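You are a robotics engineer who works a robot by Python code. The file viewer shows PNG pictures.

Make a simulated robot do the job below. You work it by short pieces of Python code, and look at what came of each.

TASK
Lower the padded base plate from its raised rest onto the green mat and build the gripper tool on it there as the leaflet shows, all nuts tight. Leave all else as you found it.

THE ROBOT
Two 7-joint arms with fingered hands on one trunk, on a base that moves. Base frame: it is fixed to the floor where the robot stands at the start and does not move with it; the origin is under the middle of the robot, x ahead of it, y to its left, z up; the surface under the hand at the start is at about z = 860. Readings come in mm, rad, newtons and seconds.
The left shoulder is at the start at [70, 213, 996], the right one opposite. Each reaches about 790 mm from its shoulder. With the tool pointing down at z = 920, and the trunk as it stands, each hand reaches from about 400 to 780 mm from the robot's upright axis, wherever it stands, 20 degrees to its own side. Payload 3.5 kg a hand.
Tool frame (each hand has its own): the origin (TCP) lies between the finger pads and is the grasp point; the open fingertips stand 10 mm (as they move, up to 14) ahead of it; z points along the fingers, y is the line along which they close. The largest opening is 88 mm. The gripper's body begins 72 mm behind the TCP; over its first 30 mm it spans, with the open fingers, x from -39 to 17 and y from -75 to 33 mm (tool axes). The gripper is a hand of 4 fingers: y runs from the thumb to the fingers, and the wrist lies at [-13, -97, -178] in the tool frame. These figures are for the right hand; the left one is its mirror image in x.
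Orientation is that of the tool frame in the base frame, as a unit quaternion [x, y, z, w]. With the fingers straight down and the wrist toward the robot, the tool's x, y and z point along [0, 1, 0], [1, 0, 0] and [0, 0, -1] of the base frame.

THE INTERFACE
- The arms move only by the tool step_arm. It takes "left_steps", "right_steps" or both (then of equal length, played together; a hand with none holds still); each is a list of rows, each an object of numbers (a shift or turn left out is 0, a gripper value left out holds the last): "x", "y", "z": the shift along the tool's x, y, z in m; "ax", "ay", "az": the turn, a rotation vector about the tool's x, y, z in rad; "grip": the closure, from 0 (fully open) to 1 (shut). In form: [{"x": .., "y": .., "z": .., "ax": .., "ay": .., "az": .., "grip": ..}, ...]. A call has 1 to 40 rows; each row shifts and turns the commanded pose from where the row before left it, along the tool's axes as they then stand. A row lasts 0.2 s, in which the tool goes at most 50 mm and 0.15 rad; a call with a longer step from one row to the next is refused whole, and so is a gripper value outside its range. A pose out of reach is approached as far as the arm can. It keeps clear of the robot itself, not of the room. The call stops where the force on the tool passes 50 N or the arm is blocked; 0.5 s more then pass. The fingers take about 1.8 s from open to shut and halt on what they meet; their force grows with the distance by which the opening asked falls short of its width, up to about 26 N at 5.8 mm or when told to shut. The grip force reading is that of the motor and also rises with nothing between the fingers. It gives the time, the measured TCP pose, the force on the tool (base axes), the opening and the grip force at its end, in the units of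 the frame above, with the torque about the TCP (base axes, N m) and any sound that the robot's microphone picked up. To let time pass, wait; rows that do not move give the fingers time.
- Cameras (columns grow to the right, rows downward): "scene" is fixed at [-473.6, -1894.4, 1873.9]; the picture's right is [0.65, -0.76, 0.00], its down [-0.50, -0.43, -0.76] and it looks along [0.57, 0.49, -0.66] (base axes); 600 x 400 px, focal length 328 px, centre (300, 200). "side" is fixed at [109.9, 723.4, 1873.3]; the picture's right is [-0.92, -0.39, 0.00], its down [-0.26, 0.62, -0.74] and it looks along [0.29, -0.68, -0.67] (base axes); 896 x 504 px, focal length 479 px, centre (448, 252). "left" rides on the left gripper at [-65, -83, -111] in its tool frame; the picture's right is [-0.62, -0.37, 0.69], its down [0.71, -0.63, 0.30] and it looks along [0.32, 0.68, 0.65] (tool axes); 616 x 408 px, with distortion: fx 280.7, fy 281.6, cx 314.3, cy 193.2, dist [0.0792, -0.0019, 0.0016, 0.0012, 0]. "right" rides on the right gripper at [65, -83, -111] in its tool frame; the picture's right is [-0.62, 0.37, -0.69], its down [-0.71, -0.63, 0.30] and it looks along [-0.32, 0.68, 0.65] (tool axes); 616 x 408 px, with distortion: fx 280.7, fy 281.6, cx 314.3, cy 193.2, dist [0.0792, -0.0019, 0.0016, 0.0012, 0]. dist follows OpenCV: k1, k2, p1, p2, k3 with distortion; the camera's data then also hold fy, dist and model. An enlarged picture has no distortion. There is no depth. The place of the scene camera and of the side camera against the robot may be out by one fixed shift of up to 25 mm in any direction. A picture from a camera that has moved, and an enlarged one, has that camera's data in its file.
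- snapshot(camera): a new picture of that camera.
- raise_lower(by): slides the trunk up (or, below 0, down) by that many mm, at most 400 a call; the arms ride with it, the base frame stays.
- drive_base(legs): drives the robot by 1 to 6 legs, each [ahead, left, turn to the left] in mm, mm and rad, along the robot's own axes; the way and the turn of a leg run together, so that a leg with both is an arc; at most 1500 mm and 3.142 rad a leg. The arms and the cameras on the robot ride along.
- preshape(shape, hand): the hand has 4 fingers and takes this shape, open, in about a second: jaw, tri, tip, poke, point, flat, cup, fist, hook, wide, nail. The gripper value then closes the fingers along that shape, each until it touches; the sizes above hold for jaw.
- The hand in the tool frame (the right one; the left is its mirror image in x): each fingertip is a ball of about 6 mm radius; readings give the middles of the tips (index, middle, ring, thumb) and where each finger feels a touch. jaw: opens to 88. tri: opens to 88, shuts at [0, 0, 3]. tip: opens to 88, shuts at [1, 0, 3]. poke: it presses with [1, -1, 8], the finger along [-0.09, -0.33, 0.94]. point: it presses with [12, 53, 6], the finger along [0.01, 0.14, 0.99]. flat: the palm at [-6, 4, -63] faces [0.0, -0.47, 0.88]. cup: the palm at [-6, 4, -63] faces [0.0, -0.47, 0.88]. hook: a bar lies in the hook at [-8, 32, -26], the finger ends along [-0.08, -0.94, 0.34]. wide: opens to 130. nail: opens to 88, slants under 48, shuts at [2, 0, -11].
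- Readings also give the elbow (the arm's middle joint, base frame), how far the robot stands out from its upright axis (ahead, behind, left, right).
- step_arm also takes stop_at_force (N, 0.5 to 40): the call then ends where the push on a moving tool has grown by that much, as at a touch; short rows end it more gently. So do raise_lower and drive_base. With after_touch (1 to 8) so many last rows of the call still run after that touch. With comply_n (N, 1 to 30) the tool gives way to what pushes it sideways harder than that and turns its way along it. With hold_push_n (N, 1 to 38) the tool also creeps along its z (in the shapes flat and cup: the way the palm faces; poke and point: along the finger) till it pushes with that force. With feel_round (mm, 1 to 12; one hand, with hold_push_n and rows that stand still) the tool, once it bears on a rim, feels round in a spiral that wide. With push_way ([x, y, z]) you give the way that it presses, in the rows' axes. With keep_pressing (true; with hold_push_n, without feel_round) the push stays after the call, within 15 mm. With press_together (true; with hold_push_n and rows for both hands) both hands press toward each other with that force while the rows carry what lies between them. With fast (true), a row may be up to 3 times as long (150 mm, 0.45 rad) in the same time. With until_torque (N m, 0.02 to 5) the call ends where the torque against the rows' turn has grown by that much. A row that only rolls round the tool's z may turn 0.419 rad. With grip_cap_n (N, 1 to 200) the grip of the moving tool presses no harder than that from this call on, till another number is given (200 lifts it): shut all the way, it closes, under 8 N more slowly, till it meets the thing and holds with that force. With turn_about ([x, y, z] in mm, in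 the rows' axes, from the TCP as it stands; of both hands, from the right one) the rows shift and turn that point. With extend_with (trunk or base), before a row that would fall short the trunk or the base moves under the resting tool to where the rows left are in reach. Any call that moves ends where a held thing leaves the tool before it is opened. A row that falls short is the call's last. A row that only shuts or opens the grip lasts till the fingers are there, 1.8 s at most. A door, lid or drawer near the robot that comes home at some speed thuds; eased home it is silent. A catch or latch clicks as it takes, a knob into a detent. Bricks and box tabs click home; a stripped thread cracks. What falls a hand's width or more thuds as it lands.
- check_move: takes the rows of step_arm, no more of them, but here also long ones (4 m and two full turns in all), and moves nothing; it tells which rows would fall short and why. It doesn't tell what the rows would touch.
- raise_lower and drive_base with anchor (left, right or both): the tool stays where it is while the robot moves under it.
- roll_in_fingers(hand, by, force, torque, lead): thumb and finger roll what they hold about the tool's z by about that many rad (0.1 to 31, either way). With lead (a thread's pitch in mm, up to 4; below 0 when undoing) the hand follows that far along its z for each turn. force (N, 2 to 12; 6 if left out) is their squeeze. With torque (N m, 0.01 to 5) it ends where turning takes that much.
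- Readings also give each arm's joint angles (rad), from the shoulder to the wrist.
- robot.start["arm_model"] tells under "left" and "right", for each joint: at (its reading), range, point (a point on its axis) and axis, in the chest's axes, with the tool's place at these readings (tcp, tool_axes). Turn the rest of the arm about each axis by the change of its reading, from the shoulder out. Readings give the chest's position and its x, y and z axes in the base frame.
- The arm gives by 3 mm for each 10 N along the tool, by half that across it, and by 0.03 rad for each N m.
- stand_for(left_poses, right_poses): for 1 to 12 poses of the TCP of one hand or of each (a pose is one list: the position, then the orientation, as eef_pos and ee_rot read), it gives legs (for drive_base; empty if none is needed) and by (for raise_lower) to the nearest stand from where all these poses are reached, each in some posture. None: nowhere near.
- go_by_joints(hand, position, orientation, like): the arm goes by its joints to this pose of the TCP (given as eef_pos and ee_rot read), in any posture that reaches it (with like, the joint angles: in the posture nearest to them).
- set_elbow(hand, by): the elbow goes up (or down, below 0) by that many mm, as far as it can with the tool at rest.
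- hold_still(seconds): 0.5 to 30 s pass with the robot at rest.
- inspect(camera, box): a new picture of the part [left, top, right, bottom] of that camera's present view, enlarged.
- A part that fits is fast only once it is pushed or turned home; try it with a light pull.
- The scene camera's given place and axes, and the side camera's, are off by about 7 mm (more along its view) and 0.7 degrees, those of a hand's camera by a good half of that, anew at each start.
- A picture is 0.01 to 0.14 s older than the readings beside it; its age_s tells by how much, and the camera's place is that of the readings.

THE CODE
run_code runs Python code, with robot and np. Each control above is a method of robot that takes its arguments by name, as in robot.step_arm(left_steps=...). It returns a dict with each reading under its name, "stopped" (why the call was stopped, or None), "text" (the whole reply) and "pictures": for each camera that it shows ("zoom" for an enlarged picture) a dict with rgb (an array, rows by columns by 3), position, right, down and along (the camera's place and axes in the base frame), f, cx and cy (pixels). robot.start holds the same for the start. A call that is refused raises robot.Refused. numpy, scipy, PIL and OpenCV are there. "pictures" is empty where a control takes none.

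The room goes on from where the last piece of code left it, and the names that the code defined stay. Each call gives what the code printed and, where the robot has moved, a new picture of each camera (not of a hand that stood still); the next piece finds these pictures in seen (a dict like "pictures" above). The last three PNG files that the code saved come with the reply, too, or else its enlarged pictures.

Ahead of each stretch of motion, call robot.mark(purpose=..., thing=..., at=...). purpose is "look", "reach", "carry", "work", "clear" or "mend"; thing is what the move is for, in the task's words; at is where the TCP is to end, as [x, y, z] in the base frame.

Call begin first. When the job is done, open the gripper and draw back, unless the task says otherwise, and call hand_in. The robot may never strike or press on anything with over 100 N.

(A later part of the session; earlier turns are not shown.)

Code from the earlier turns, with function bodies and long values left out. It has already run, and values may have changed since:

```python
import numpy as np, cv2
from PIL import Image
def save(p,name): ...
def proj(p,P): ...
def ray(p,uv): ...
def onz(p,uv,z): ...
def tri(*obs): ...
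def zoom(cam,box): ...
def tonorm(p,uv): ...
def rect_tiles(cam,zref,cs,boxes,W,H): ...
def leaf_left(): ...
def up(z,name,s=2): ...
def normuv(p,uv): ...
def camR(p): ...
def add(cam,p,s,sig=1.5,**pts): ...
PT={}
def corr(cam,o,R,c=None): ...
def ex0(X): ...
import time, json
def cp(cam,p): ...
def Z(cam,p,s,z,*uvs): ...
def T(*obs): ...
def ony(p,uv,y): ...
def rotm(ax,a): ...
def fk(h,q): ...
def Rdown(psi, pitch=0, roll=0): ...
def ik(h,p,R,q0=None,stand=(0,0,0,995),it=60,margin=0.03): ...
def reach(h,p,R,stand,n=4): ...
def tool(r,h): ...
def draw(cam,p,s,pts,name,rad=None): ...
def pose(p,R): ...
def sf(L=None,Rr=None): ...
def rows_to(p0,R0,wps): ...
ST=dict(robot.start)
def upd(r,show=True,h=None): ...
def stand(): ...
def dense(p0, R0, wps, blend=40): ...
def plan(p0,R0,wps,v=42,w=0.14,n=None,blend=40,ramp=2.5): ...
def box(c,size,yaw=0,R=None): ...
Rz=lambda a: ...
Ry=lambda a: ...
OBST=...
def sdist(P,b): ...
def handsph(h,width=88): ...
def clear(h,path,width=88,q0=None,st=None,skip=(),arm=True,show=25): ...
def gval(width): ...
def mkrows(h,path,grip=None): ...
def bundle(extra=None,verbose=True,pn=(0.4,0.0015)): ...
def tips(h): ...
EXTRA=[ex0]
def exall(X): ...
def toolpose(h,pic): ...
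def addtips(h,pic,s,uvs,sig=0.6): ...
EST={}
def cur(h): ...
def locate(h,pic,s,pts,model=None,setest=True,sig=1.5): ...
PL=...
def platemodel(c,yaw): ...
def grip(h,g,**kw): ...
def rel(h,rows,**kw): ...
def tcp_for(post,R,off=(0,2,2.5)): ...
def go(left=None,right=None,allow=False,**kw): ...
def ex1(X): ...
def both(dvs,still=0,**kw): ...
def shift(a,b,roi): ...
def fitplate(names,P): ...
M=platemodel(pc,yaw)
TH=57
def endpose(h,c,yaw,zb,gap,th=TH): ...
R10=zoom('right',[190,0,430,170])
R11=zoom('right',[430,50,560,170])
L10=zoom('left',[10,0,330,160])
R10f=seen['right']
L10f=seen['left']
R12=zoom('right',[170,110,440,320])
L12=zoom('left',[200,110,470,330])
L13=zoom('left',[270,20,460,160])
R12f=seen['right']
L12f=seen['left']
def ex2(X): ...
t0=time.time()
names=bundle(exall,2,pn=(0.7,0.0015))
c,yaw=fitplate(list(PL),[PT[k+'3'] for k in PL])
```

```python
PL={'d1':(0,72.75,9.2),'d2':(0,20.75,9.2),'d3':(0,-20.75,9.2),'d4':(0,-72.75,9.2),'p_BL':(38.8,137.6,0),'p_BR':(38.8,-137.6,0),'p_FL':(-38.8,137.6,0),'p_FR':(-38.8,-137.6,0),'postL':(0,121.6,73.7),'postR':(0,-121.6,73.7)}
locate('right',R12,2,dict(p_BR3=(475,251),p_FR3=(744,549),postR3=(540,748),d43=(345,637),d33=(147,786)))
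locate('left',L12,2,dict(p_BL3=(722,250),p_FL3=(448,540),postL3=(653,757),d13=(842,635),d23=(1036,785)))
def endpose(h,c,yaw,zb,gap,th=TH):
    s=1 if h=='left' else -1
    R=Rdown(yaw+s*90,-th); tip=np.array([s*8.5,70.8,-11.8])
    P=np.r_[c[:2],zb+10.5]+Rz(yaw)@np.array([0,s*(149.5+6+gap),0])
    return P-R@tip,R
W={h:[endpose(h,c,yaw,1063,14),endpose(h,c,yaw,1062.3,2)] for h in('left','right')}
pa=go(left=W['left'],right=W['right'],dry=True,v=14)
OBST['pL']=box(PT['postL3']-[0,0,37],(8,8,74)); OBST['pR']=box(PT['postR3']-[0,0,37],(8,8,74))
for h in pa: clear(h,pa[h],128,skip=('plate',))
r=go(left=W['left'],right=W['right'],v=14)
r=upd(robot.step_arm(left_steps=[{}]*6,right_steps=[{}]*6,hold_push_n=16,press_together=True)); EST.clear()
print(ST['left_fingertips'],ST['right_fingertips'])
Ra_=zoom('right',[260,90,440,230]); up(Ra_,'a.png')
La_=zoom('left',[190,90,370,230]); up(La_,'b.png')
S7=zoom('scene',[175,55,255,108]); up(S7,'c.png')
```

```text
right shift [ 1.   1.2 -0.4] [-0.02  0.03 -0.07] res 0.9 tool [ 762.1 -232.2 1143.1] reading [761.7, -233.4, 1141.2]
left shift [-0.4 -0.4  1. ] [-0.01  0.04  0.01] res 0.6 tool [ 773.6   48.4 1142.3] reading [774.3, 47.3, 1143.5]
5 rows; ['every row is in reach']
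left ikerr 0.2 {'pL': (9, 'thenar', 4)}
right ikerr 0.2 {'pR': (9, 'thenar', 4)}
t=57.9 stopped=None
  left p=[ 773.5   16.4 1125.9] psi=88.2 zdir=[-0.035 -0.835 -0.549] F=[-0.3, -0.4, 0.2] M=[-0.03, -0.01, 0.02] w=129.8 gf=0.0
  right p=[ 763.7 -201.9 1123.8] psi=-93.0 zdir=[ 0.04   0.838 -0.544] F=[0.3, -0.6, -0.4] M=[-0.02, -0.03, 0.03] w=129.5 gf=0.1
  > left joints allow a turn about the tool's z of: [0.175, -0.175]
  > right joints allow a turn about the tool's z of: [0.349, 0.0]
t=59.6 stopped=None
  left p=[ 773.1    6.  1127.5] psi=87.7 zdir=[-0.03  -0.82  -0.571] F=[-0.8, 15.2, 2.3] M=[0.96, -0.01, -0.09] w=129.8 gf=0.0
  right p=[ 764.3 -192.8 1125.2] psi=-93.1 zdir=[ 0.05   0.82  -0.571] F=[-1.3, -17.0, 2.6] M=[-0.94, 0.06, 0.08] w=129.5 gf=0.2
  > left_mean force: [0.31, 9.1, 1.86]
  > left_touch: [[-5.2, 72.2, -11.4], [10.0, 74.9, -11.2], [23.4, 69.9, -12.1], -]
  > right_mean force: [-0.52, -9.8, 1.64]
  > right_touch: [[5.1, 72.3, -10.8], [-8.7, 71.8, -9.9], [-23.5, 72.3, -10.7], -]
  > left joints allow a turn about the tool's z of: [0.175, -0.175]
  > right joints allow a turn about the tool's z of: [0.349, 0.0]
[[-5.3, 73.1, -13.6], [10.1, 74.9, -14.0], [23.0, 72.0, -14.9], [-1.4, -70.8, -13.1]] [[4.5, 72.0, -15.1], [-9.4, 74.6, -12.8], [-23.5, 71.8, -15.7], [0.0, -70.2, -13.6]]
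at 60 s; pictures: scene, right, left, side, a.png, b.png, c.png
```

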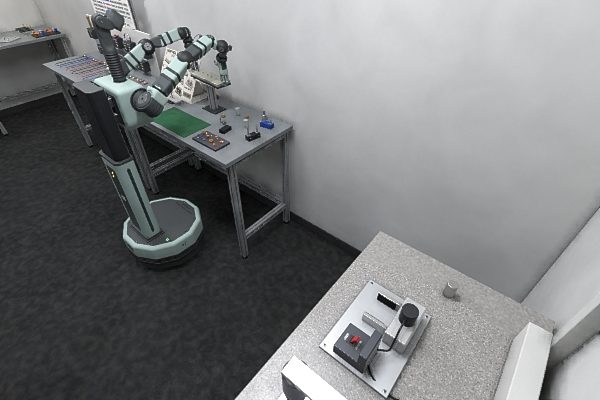

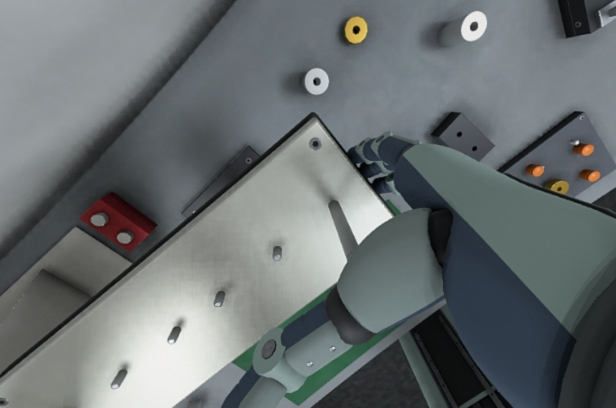

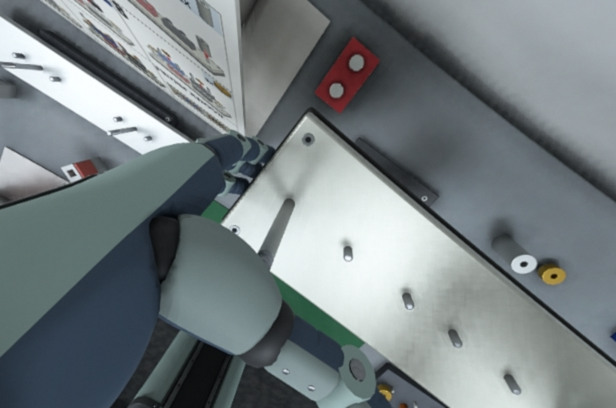

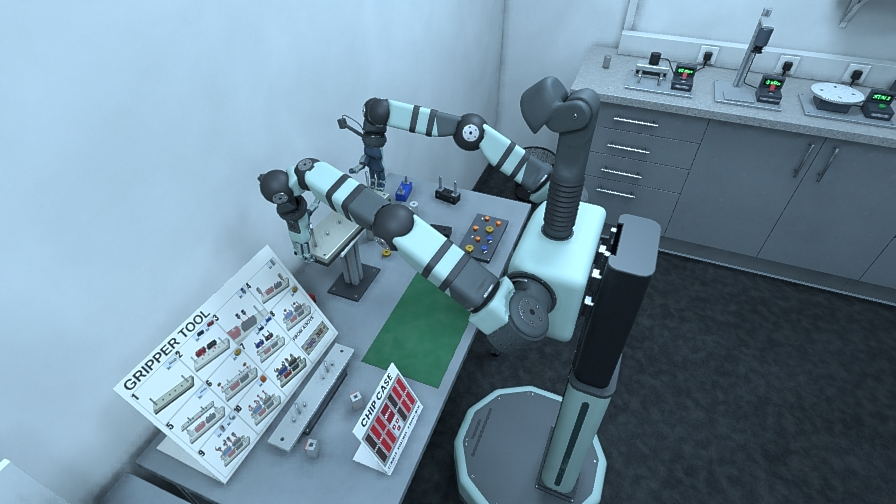

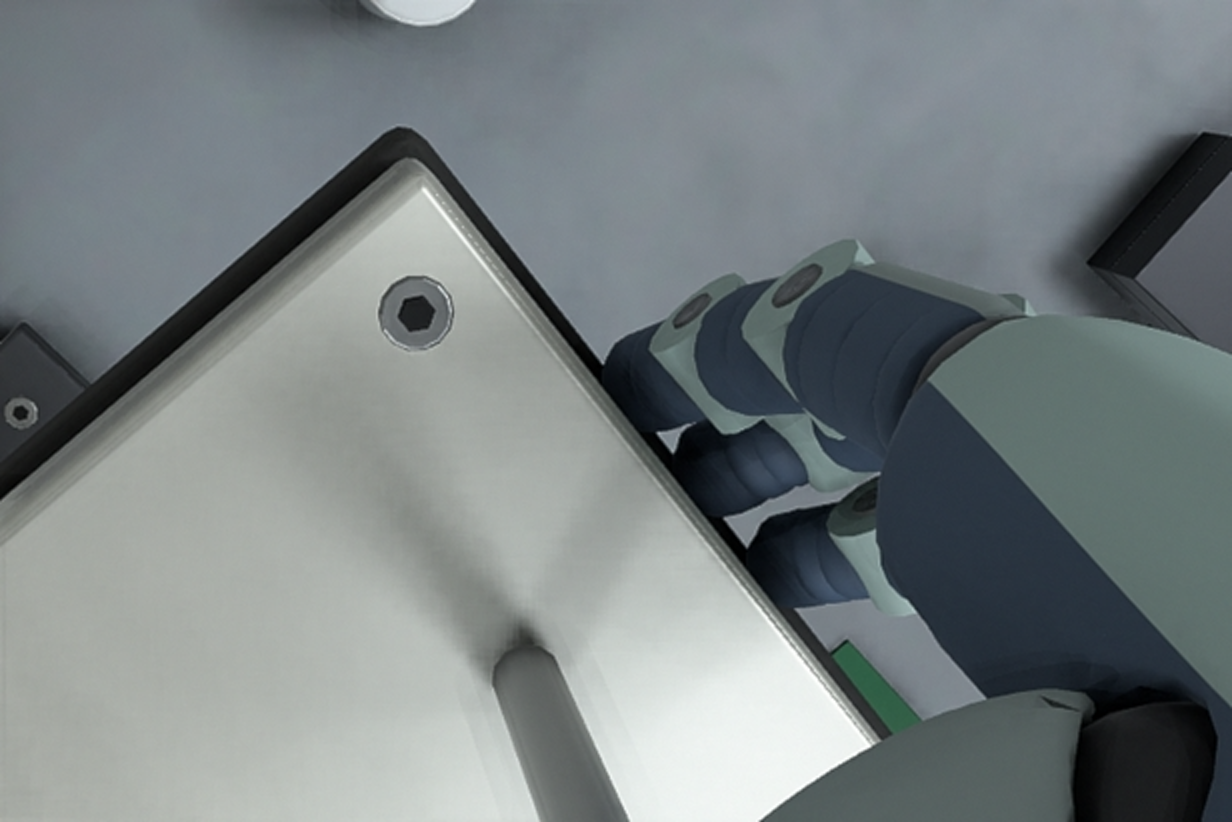

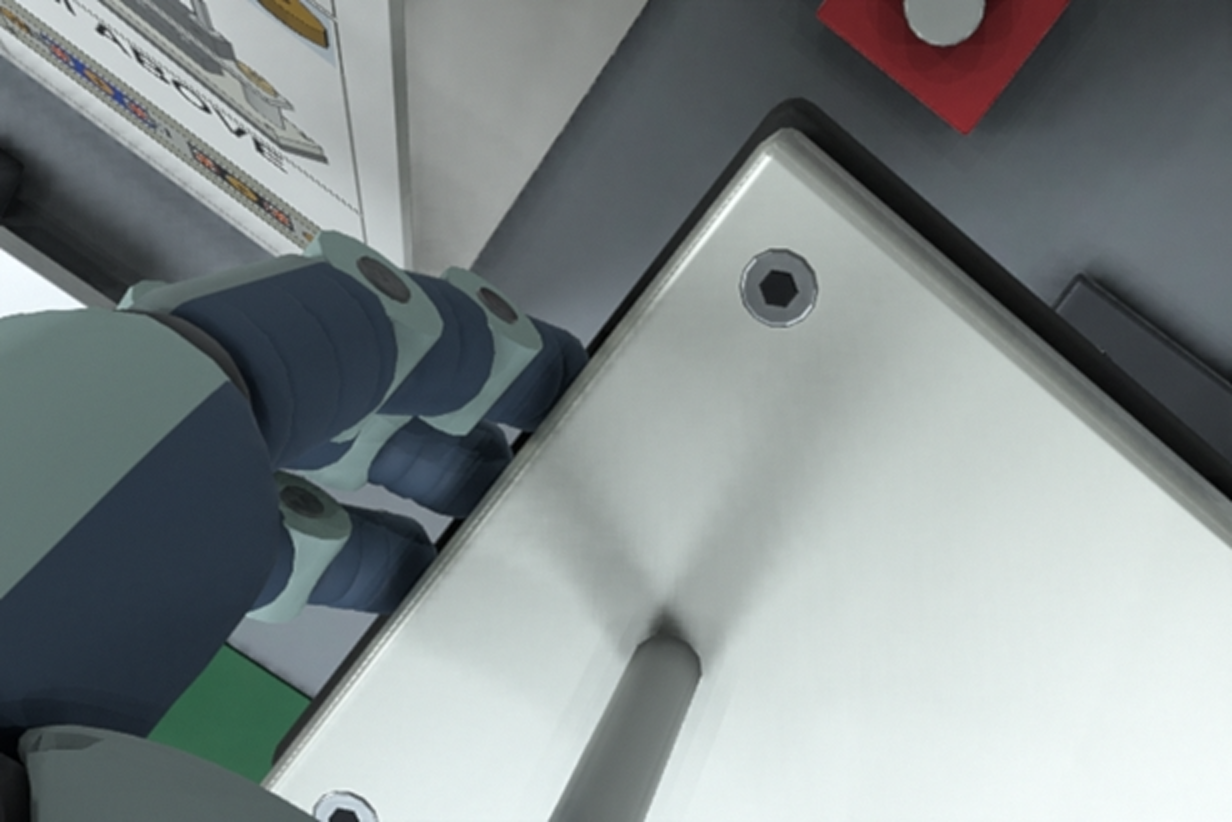

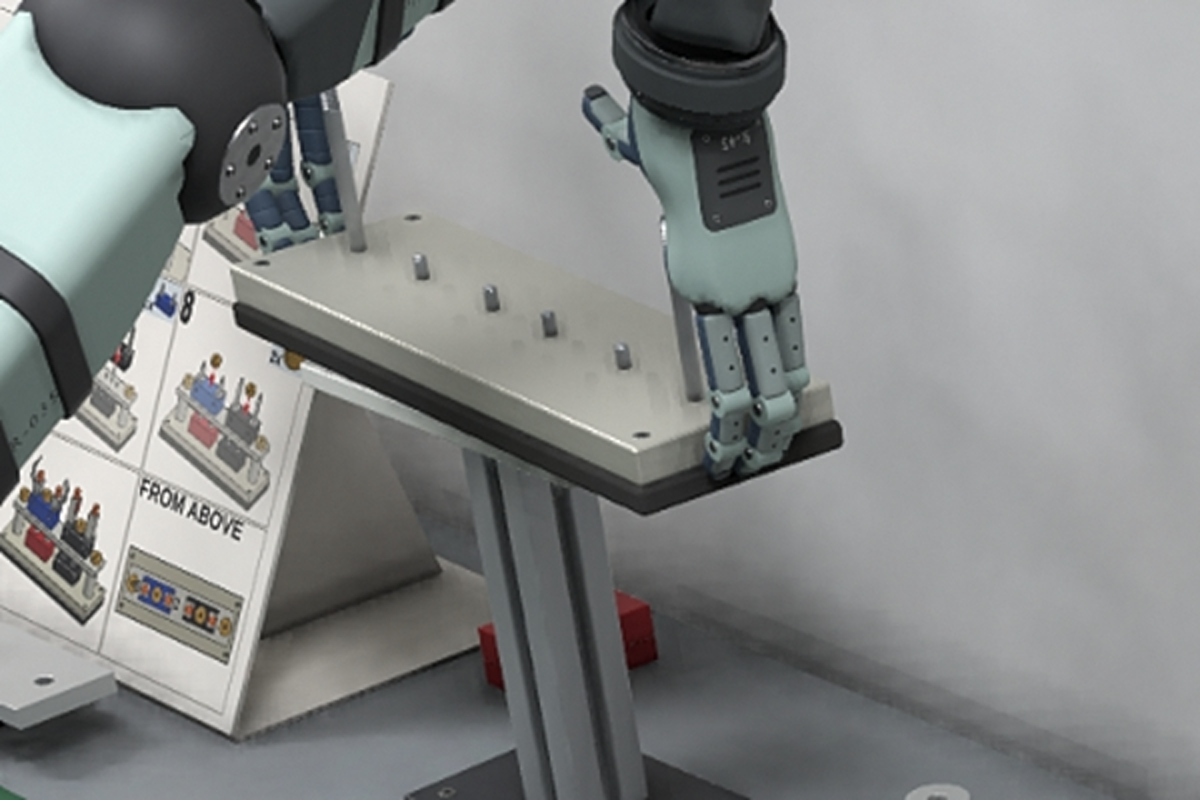

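```python
robot.mark(purpose='carry',thing='base plate',at=[548,-185,925])
RC={h:W[h][-1][1] for h in W}
def carry(dvs,still=0,N=19,**kw):
    rows={h+'_steps':[dict(zip('xyz',map(float,RC[h].T@np.array(d,float)/1000))) for d in dvs]+[{}]*still for h in RC}
    r=upd(robot.step_arm(**rows,hold_push_n=N,press_together=True,**kw)); print(ST['left_fingertips'],ST['right_fingertips']); return r
r=carry([(0,0,0),(0,0,2),(0,0,4),(0,0,4),(0,0,4),(0,0,2)],3)
Ra_=zoom('right',[260,90,440,230]); La_=zoom('left',[190,90,370,230])
r=upd(robot.hold_still(seconds=3)); print(ST['left_fingertips'],ST['right_fingertips'])
Rb_=zoom('right',[260,90,440,230]); Lb_=zoom('left',[190,90,370,230])
Image.fromarray(np.vstack([np.hstack([Ra_['rgb'],Rb_['rgb']]),np.hstack([La_['rgb'],Lb_['rgb']])])).save('a.png')
print(shift(Ra_,Rb_,(350,250,490,390)),shift(La_,Lb_,(700,220,860,370)))
S7=zoom('scene',[175,55,255,108]); up(S7,'c.png')
```

```text
t=61.9 stopped=None
  left p=[ 775.4    8.4 1140.1] psi=87.9 zdir=[-0.033 -0.82  -0.571] F=[0.7, 20.6, -7.3] M=[0.79, -0.12, -0.14] w=129.8 gf=0.0
  right p=[ 765.6 -194.5 1137.7] psi=-93.3 zdir=[ 0.049  0.82  -0.571] F=[-1.4, -21.1, -7.0] M=[-0.82, -0.03, 0.14] w=129.5 gf=0.0
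  > left_mean force: [0.7, 20.12, -6.62]
  > left_touch: [[-5.6, 68.1, -9.8], [11.3, 76.6, -6.4], [22.9, 66.8, -9.7], -]
  > right_mean force: [-1.14, -20.71, -6.74]
  > right_touch: [[4.9, 68.9, -10.5], [-11.0, 76.3, -7.6], [-22.7, 68.3, -12.0], -]
  > left joints allow a turn about the tool's z of: [3.142, -0.175]
  > right joints allow a turn about the tool's z of: [0.349, -0.175]
[[-4.8, 69.9, -12.3], [9.2, 72.6, -11.9], [23.4, 69.8, -14.5], [-1.4, -70.8, -13.1]] [[5.2, 69.8, -12.0], [-8.2, 73.1, -12.1], [-23.7, 71.0, -13.6], [0.0, -70.2, -13.6]]
t=64.9 stopped=None
  left p=[ 774.4    8.1 1140.2] psi=88.0 zdir=[-0.031 -0.819 -0.573] F=[0.5, 22.2, -7.7] M=[0.9, -0.13, -0.12] w=129.6 gf=0.1
  right p=[ 765.8 -194.1 1138. ] psi=-93.2 zdir=[ 0.046  0.817 -0.575] F=[-1.1, -21.2, -6.8] M=[-0.88, 0.02, 0.19] w=129.8 gf=0.0
  > left_mean force: [0.92, 21.13, -6.72]
  > left_touch: [[-4.6, 67.7, -9.0], [11.2, 74.8, -7.6], -, -]
  > right_mean force: [-0.8, -21.04, -7.13]
  > right_touch: [[5.5, 68.0, -9.2], [-10.7, 75.0, -7.5], -, -]
[[-4.8, 69.9, -12.3], [9.3, 72.1, -12.8], [23.6, 72.0, -14.0], [-1.4, -70.8, -13.1]] [[5.2, 69.8, -12.0], [-8.8, 71.6, -12.2], [-23.2, 72.3, -13.3], [0.0, -70.2, -13.6]]
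(-7, 1, 0.98) (5, -1, 0.99)
at 65 s; pictures: scene, right, left, side, a.png, c.png
```

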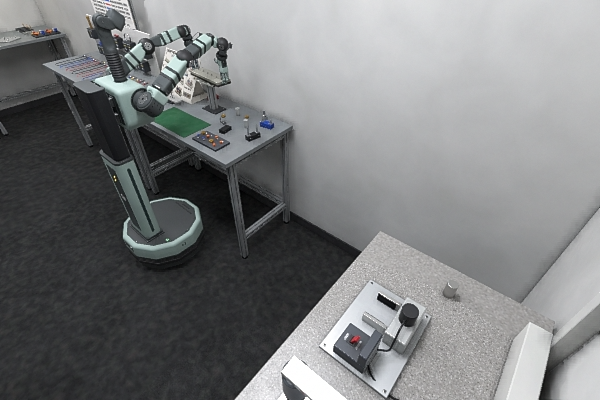

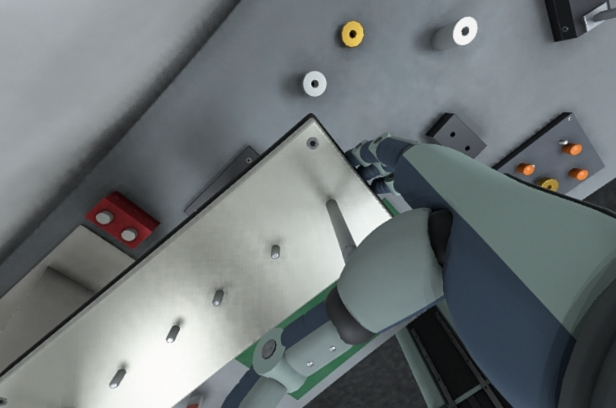

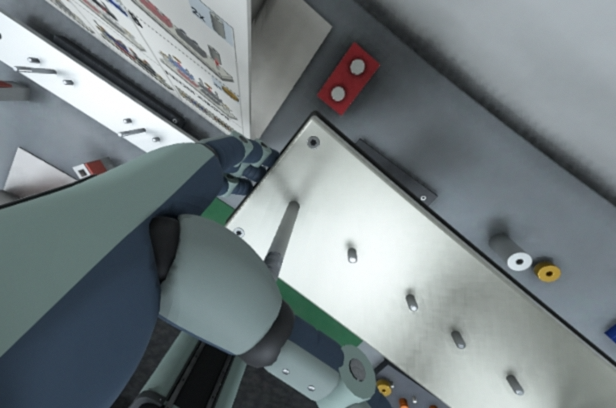

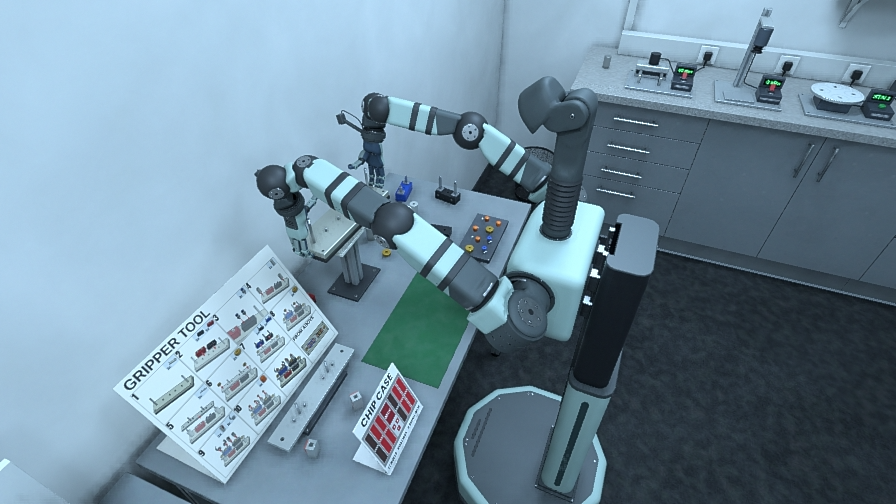

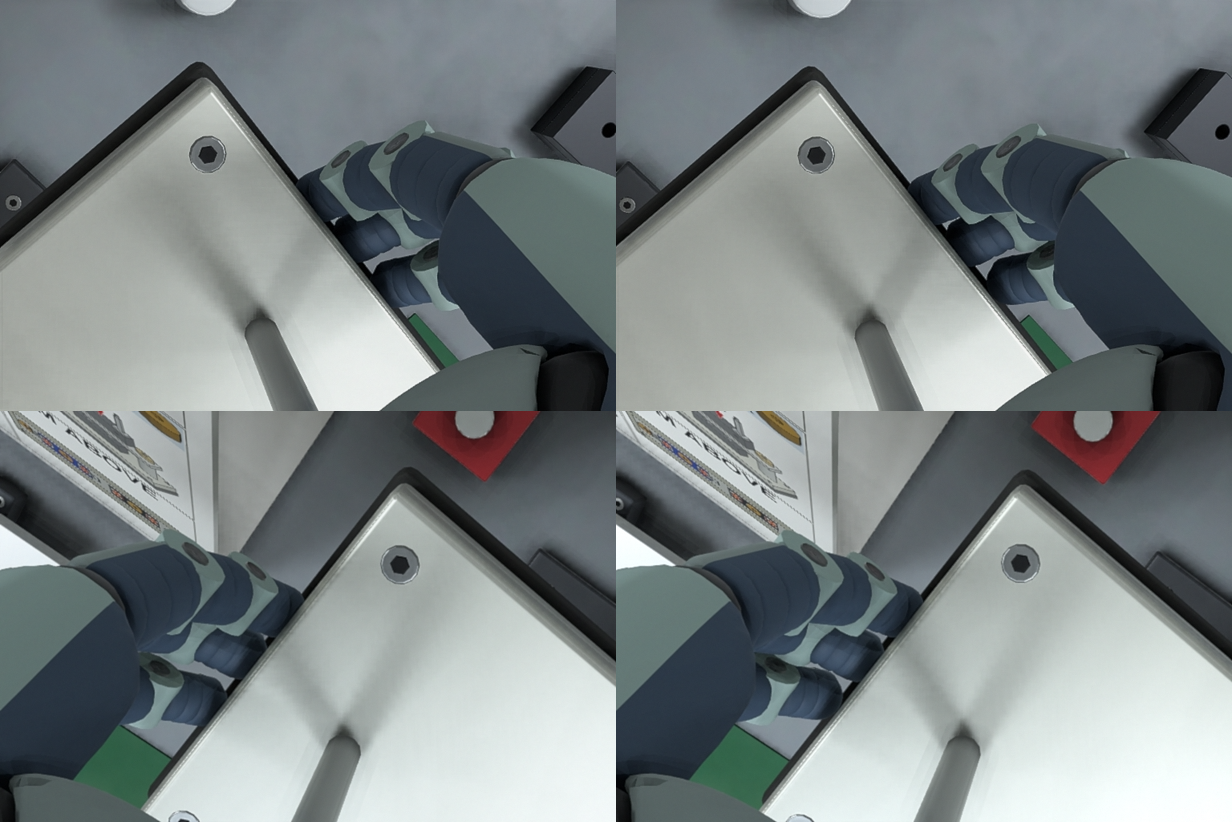

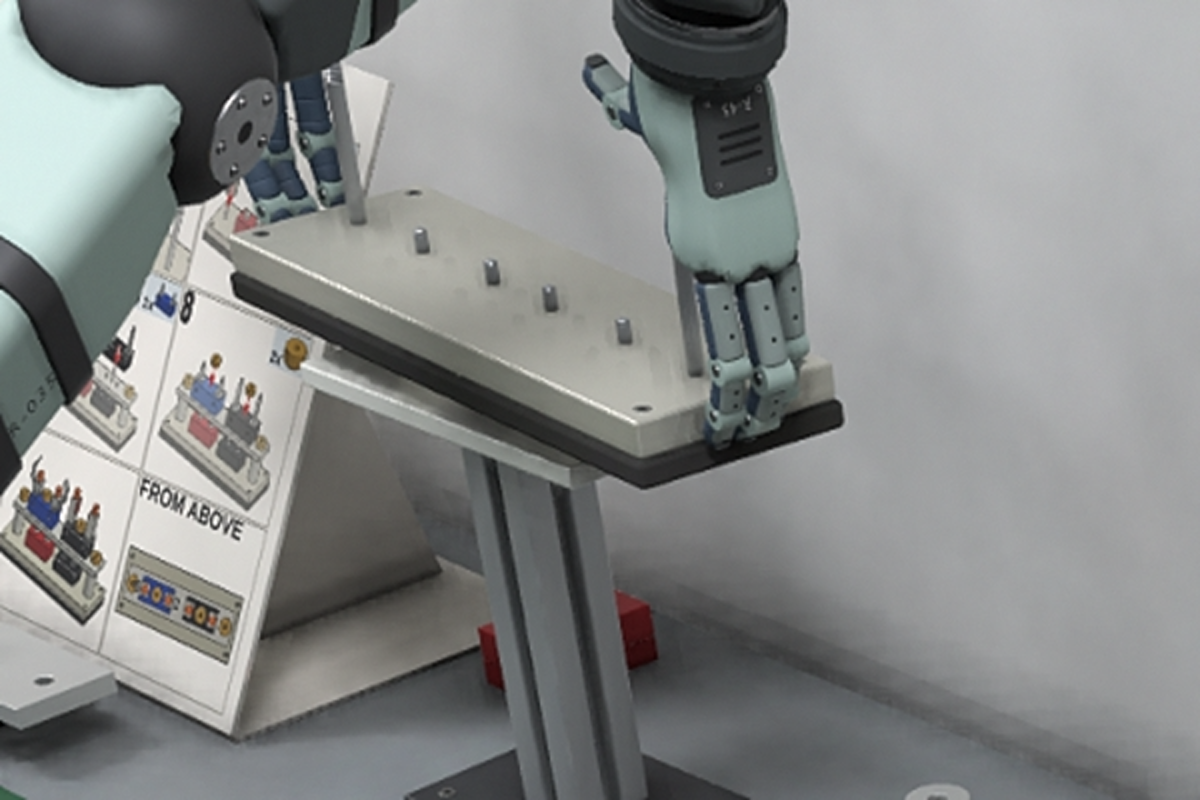

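```python
for k in('plate','pL','pR'): OBST.pop(k)
I3=np.eye(3)
path=plan(np.zeros(3),I3,[((-15,0,8),I3,10),((-160,6,5),I3,70),((-228,9,-120),I3,60),((-228,9,-207),I3)],v=24,ramp=4)
P=np.array([np.zeros(3)]+[a[0] for a in path]); dvs=np.diff(P,axis=0); print(len(dvs))
rows={h+'_steps':[dict(zip('xyz',map(float,RC[h].T@d/1000))) for d in dvs] for h in RC}
ck=robot.check_move(**rows)['text']; print(ck)
for h in RC:
    p,R=cur(h); clear(h,[(p+d,R) for d in P],128)
print('plate vs platform',min(sdist(np.array([761.5+51,-93,1075])+d,OBST['platform']) for d in P), min(sdist(np.array([761.5+51,-93,1075])+d,OBST['column']) for d in P))
if 'fall short' not in ck:
    r=carry(dvs,0,N=20)
S7=zoom('scene',[135,85,235,151]); up(S7,'c.png')
```

```text
20
every row is in reach
left fingertips at the last pose, as now bent (base frame): [[551.0, 55.0, 884.0], [537.0, 57.0, 882.0], [523.0, 59.0, 883.0], [544.0, -20.0, 1003.0]]
right fingertips at the last pose, as now bent (base frame): [[539.0, -223.0, 882.0], [525.0, -223.0, 880.0], [511.0, -224.0, 882.0], [538.0, -147.0, 1001.0]]
left ikerr 0.2 {'table': (7, 'tip', 20)}
right ikerr 0.3 {'table': (5, 'tip', 20)}
plate vs platform 12.563294233723658 21.889975358028234
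t=69.4 stopped=None
  left p=[542.2  18.4 933.7] psi=88.1 zdir=[-0.041 -0.815 -0.578] F=[1.8, 20.0, -3.4] M=[0.83, -0.07, -0.17] w=130.0 gf=0.1
  right p=[ 534.3 -185.8  931.5] psi=-93.3 zdir=[ 0.035  0.815 -0.578] F=[-1.5, -21.3, -1.4] M=[-0.96, 0.04, 0.16] w=130.3 gf=0.0
  > left_touch: [[-4.6, 66.6, -9.0], [8.8, 67.8, -8.7], -, -]
  > right_touch: [[3.8, 67.7, -8.8], [-9.2, 68.5, -8.0], -, -]
  > left joints allow a turn about the tool's z of: [4.887, -2.443]
  > right joints allow a turn about the tool's z of: [2.269, -0.698]
[[-4.8, 69.9, -12.3], [9.3, 68.6, -10.1], [23.6, 72.0, -14.0], [-1.4, -70.8, -13.1]] [[3.8, 69.5, -11.8], [-8.4, 68.8, -9.7], [-23.2, 72.3, -13.3], [0.0, -70.2, -13.6]]
at 69 s; pictures: scene, right, left, side, c.png
```

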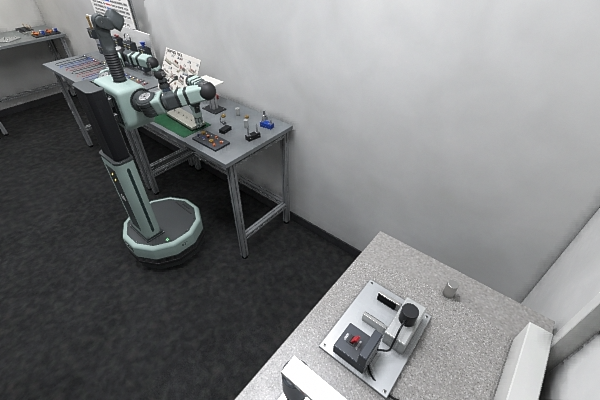

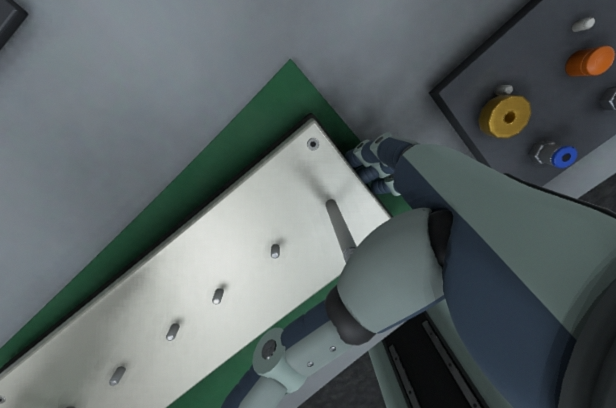

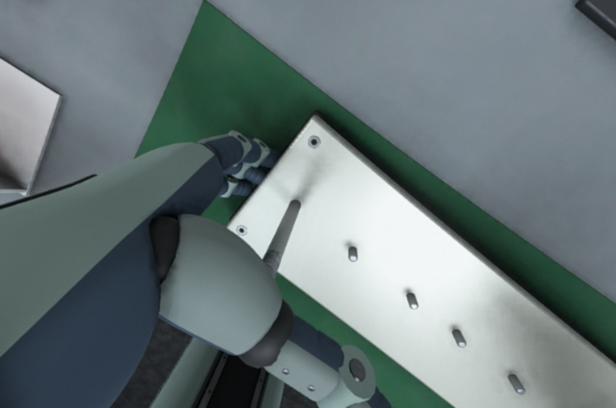

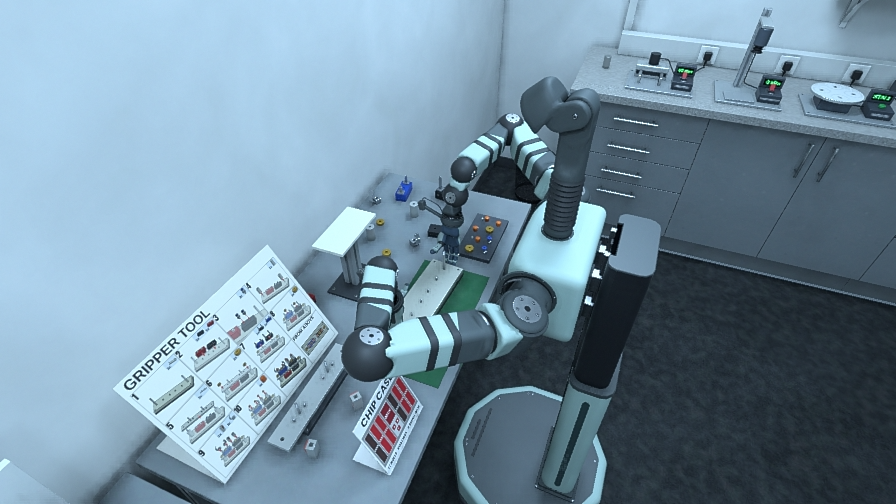

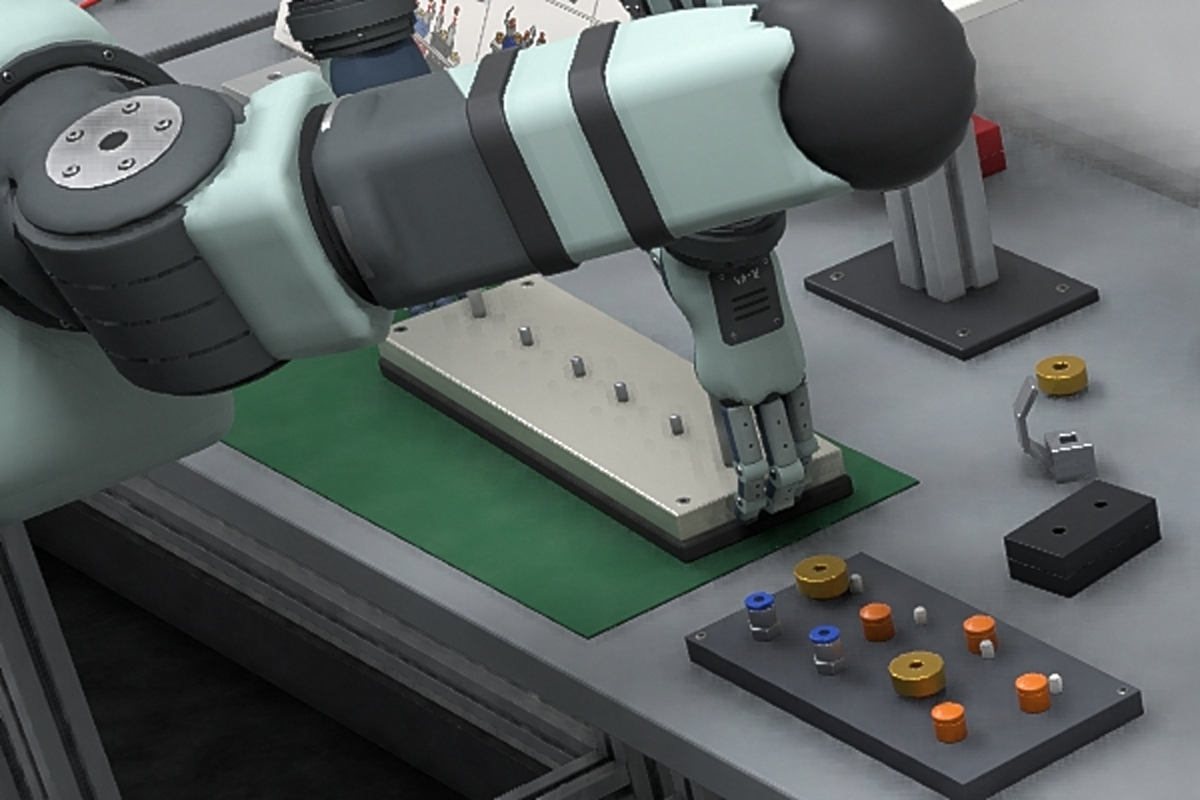

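```python
r=carry([(0,0,-1.5),(0,0,-1.5),(0,0,-1.5)],3,N=6)
robot.mark(purpose='clear',thing='base plate',at=[540,50,960])
EST.clear()
W={h:[(cur(h)[0]+[0,(1 if h=='left' else -1)*12,2],cur(h)[1],5),(cur(h)[0]+[0,(1 if h=='left' else -1)*22,30],cur(h)[1])] for h in('left','right')}
r=go(left=W['left'],right=W['right'],v=12,allow=True)
R14=zoom('right',[100,60,440,380]); up(R14,'a.png')
L14=zoom('left',[190,60,560,408]); up(L14,'b.png')
R15=zoom('right',[440,20,616,220]); up(R15,'c.png')
```

```text
t=71.1 stopped=None
  left p=[542.6  25.1 930.5] psi=87.7 zdir=[-0.039 -0.829 -0.558] F=[-1.1, 7.4, 0.3] M=[0.42, -0.01, 0.0] w=128.4 gf=0.1
  right p=[ 534.  -193.   928.5] psi=-93.1 zdir=[ 0.037  0.828 -0.56 ] F=[-1.9, -7.2, 1.6] M=[-0.44, 0.12, 0.02] w=128.3 gf=0.1
  > left_mean force: [0.0, 10.38, -0.05]
  > left_touch: [-, [9.4, 62.9, -5.4], -, -]
  > right_mean force: [-1.75, -10.41, 1.57]
  > right_touch: [-, [-8.6, 63.2, -3.7], -, -]
  > left joints allow a turn about the tool's z of: [4.887, -2.618]
  > right joints allow a turn about the tool's z of: [2.269, -0.698]
[[-4.8, 69.9, -12.3], [8.9, 64.6, -8.4], [23.6, 72.0, -14.0], [-1.4, -70.8, -13.1]] [[5.7, 70.1, -11.6], [-9.1, 64.6, -7.8], [-23.2, 72.3, -13.3], [0.0, -70.2, -13.6]]
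t=73.4 stopped=None
  left p=[545.   42.9 961.5] psi=87.7 zdir=[-0.039 -0.838 -0.545] F=[-0.3, -0.2, 0.8] M=[0.02, -0.01, 0.01] w=129.8 gf=0.1
  right p=[ 536.6 -210.6  960. ] psi=-92.8 zdir=[ 0.039  0.839 -0.543] F=[0.4, 0.5, 0.1] M=[0.01, -0.01, 0.0] w=130.1 gf=0.1
  > left joints allow a turn about the tool's z of: [4.887, -2.618]
  > right joints allow a turn about the tool's z of: [2.269, -0.524]
  est reset [2.6 4.4 1.5]
at 73 s; pictures: scene, right, left, side, a.png, b.png, c.png
```

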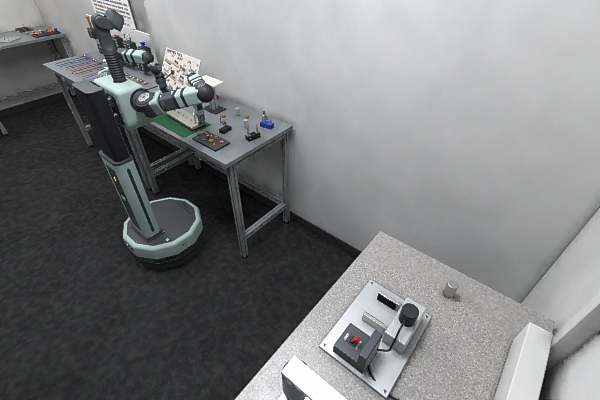

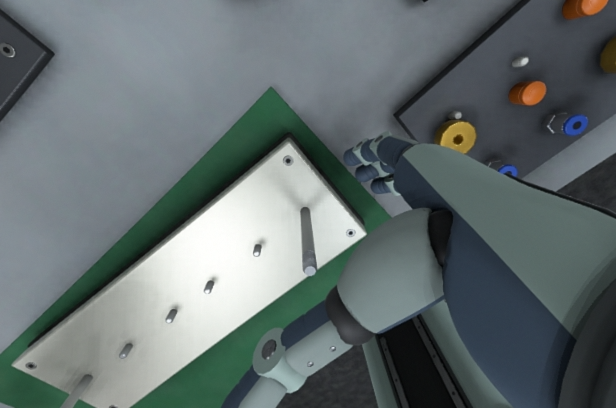

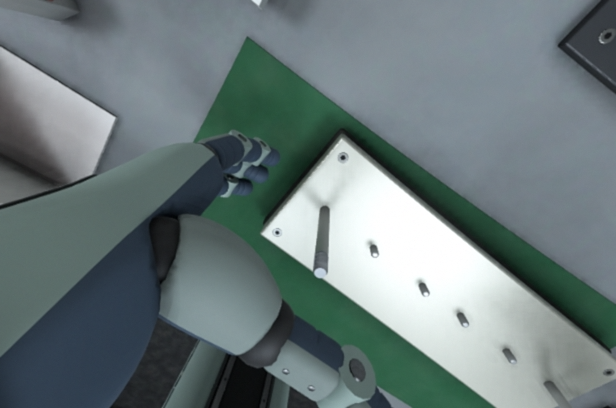

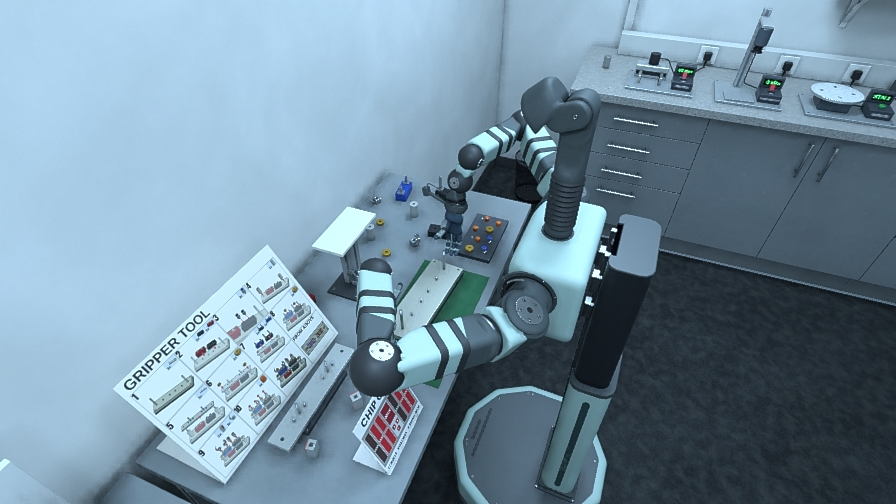

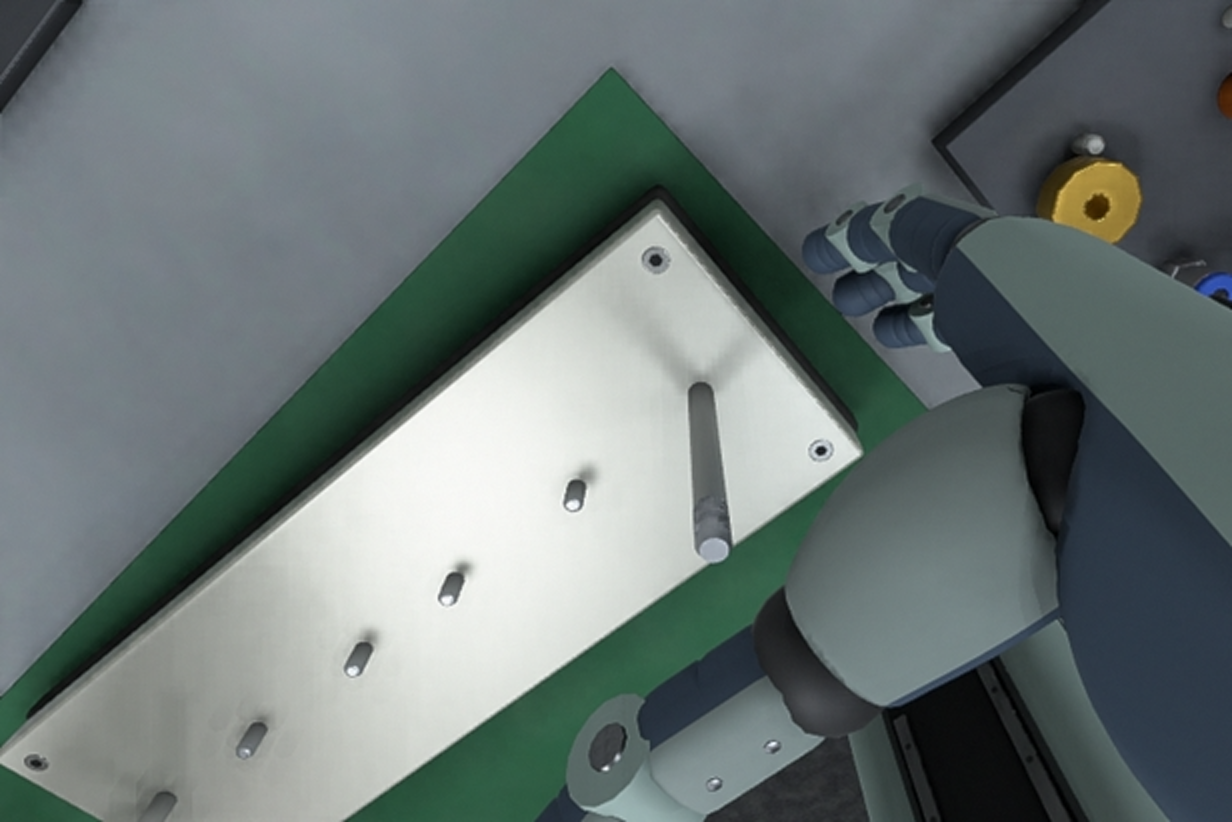

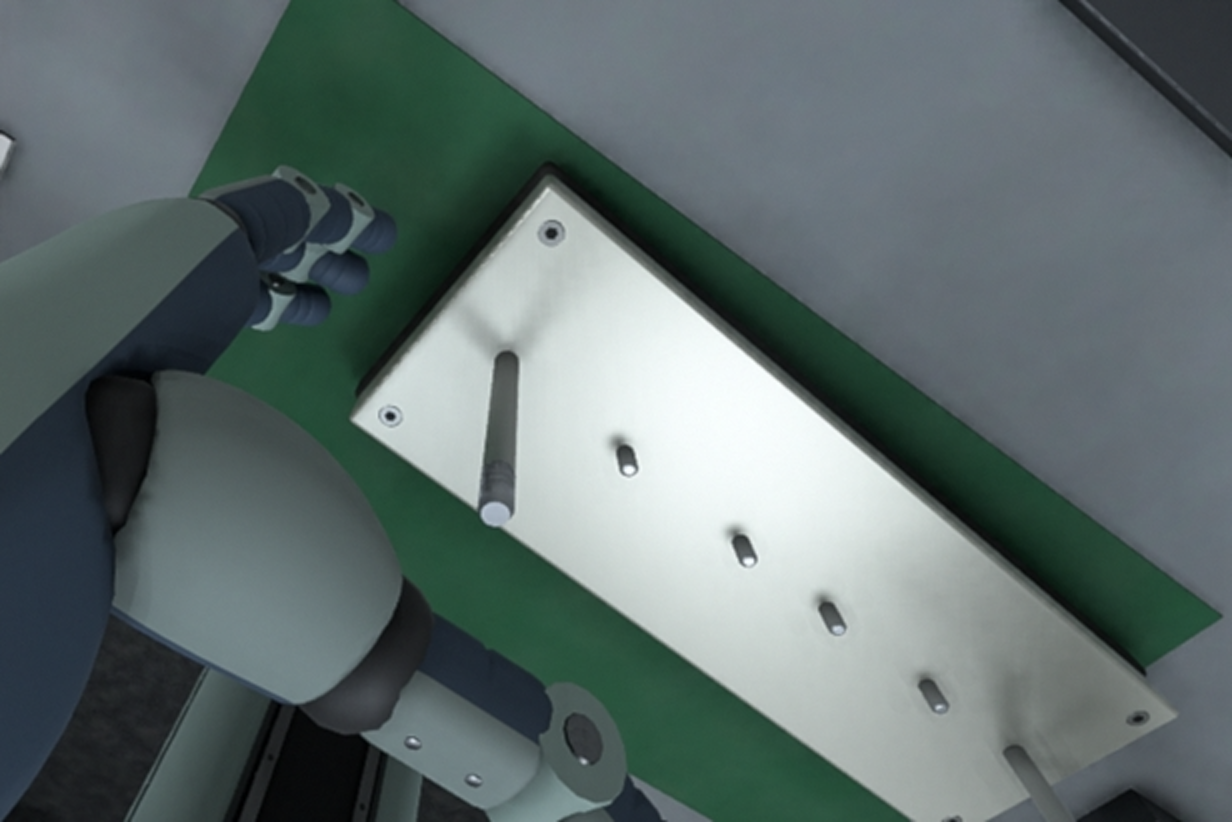

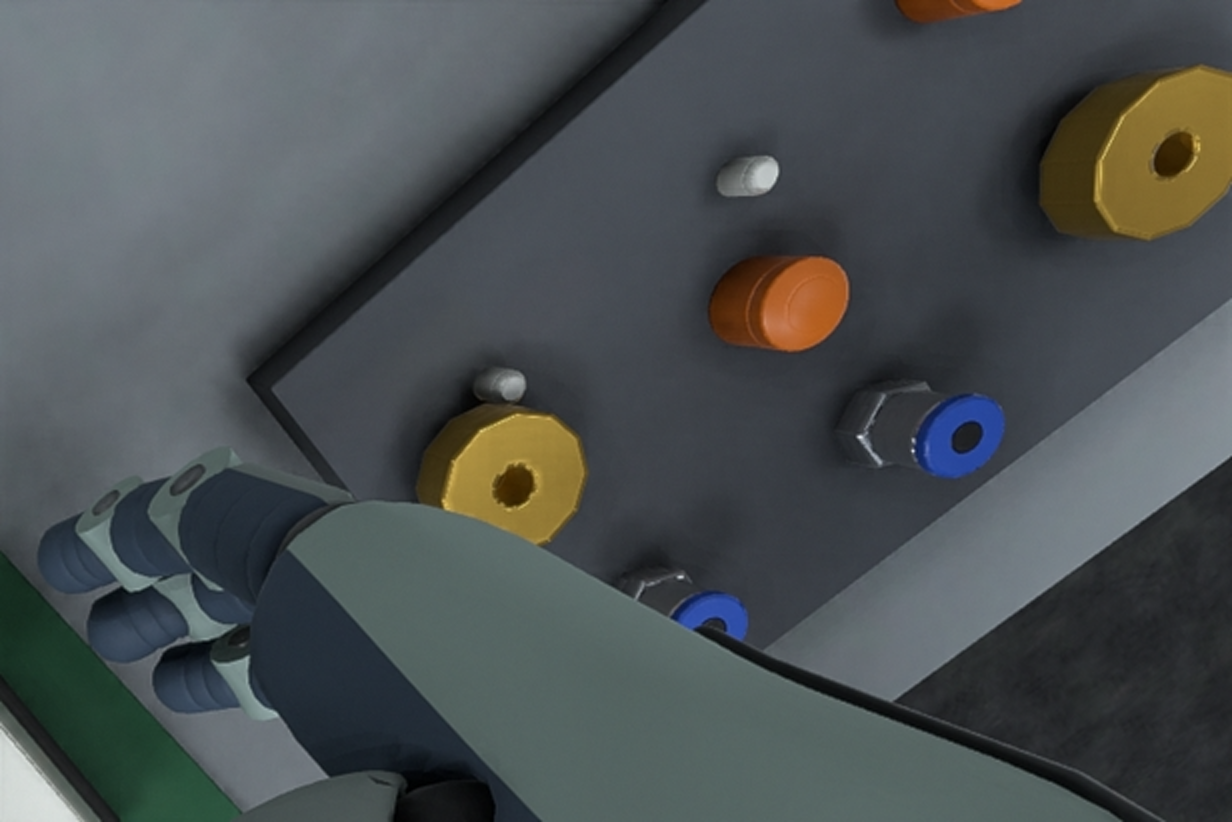

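```python
add('right',R14,2,p_BR4=(656,260),p_FR4=(821,450),postR4=(713,549),d44=(573,504),d34=(448,598),d24=(353,670),d14=(245,751),p_BL4=(36,763),m_BR=(612,68),n3=(1097,206))
add('left',L14,2,p_BL4=(552,232),p_FL4=(390,416),postL4=(496,514),d14=(628,468),d24=(748,560),d34=(838,628),d44=(940,706),p_BR4=(1138,718),m_BR=(1222,617))
add('right',R15,2,sig=2.5,n3=(514,485),n4=(1176,154),ft2=(967,436),c1=(812,302))
add('left',seen['left'],1,sig=0.8,m_BL=(247.5,37),f_FL=(607,37)); add('right',seen['right'],1,sig=0.8,f_FR=(7,51))
M=platemodel([533,-84,889],-2.6)
for k in PL: PT[k+'4']=M[k]
add('right',R14,2,p_FR4=(821,450),postR4=(713,549)); add('left',L14,2,p_FL4=(390,416),postL4=(496,514))
def ex3(X):
    e=[]; z=np.mean([X[k+'4'][2]-PL[k][2] for k in PL])
    for a in PL: e.append((X[a+'4'][2]-PL[a][2]-z)/0.2)
    for a,b in(('postL','postR'),('d1','d4'),('p_FL','p_BR'),('p_BL','p_FR'),('p_FL','p_BL'),('p_FR','p_BR')):
        e.append((np.linalg.norm(X[a]-X[b])-np.linalg.norm(X[a+'4']-X[b+'4']))/0.2)
    return e
EXTRA.append(ex3)
names=bundle(exall,1,pn=(0.7,0.0015))
c,YAW=fitplate(list(PL),[PT[k+'4'] for k in PL]); PC=np.r_[c,np.mean([PT[k+'4'][2]-PL[k][2] for k in PL])]; print(PC,YAW,PT['m_BR'],PT['m_BL'])
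print({k:(Rz(-YAW)@(PT[k+'4']-PC)).round(1).tolist() for k in PL})
print('red',Z('left',L13,2,888.6,(687,222),(836,351),(606,635),(463,521)),PT['redk1'],PT['redk2'])
print('black',Z('right',R10,2,885.1,(975,260),(1162,449),(1057,565),(869,388)),PT['bh1'],PT['bh2'])
Dg=zoom('side',[290,195,410,310]); up(Dg,'a.png',1.5)
```

```text
rms 0.4385696863020611
scene [ 5.1 -5.  10.2] [-0.04  0.47 -0.17]
side [ -1.5 -11.4   8.8] [-0.23 -0.25  0.02]
left [ 0.1 -1.2  8.9] [-0.02  0.37 -0.21]
right [-0.1 -0.3  1.6] [-0.09 -0.06 -0.06]
fit res 0.4
[530.62651026 -82.29656493 890.81058141] -2.5710570776794213 [ 607.35231246 -245.09377702  862.38638941] [596.55433229 153.21497184 862.22549906]
{'d1': [-0.0, 72.9, 9.1], 'd2': [-0.0, 21.1, 9.2], 'd3': [0.1, -21.1, 9.2], 'd4': [0.0, -72.6, 9.2], 'p_BL': [39.1, 137.7, 0.1], 'p_BR': [38.9, -137.7, 0.0], 'p_FL': [-38.8, 137.6, 0.0], 'p_FR': [-38.9, -137.6, -0.0], 'postL': [-0.3, 121.4, 73.7], 'postR': [-0.0, -121.7, 73.7]}
red [[887.4  69.3 888.6]
 [887.1  29.8 888.6]
 [816.   30.  888.6]
 [816.1  69.2 888.6]] [832.67983274  49.44761329 895.88475524] [868.97183475  48.88297531 895.75777113]
black [[ 651.5 -386.7  885.1]
 [ 581.4 -398.6  885.1]
 [ 575.3 -359.9  885.1]
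 [ 645.2 -347.9  885.1]] [ 629.61611101 -370.523043    885.3427763 ] [ 598.29719962 -375.96243018  885.01876693]
at 73 s; pictures: a.png
```

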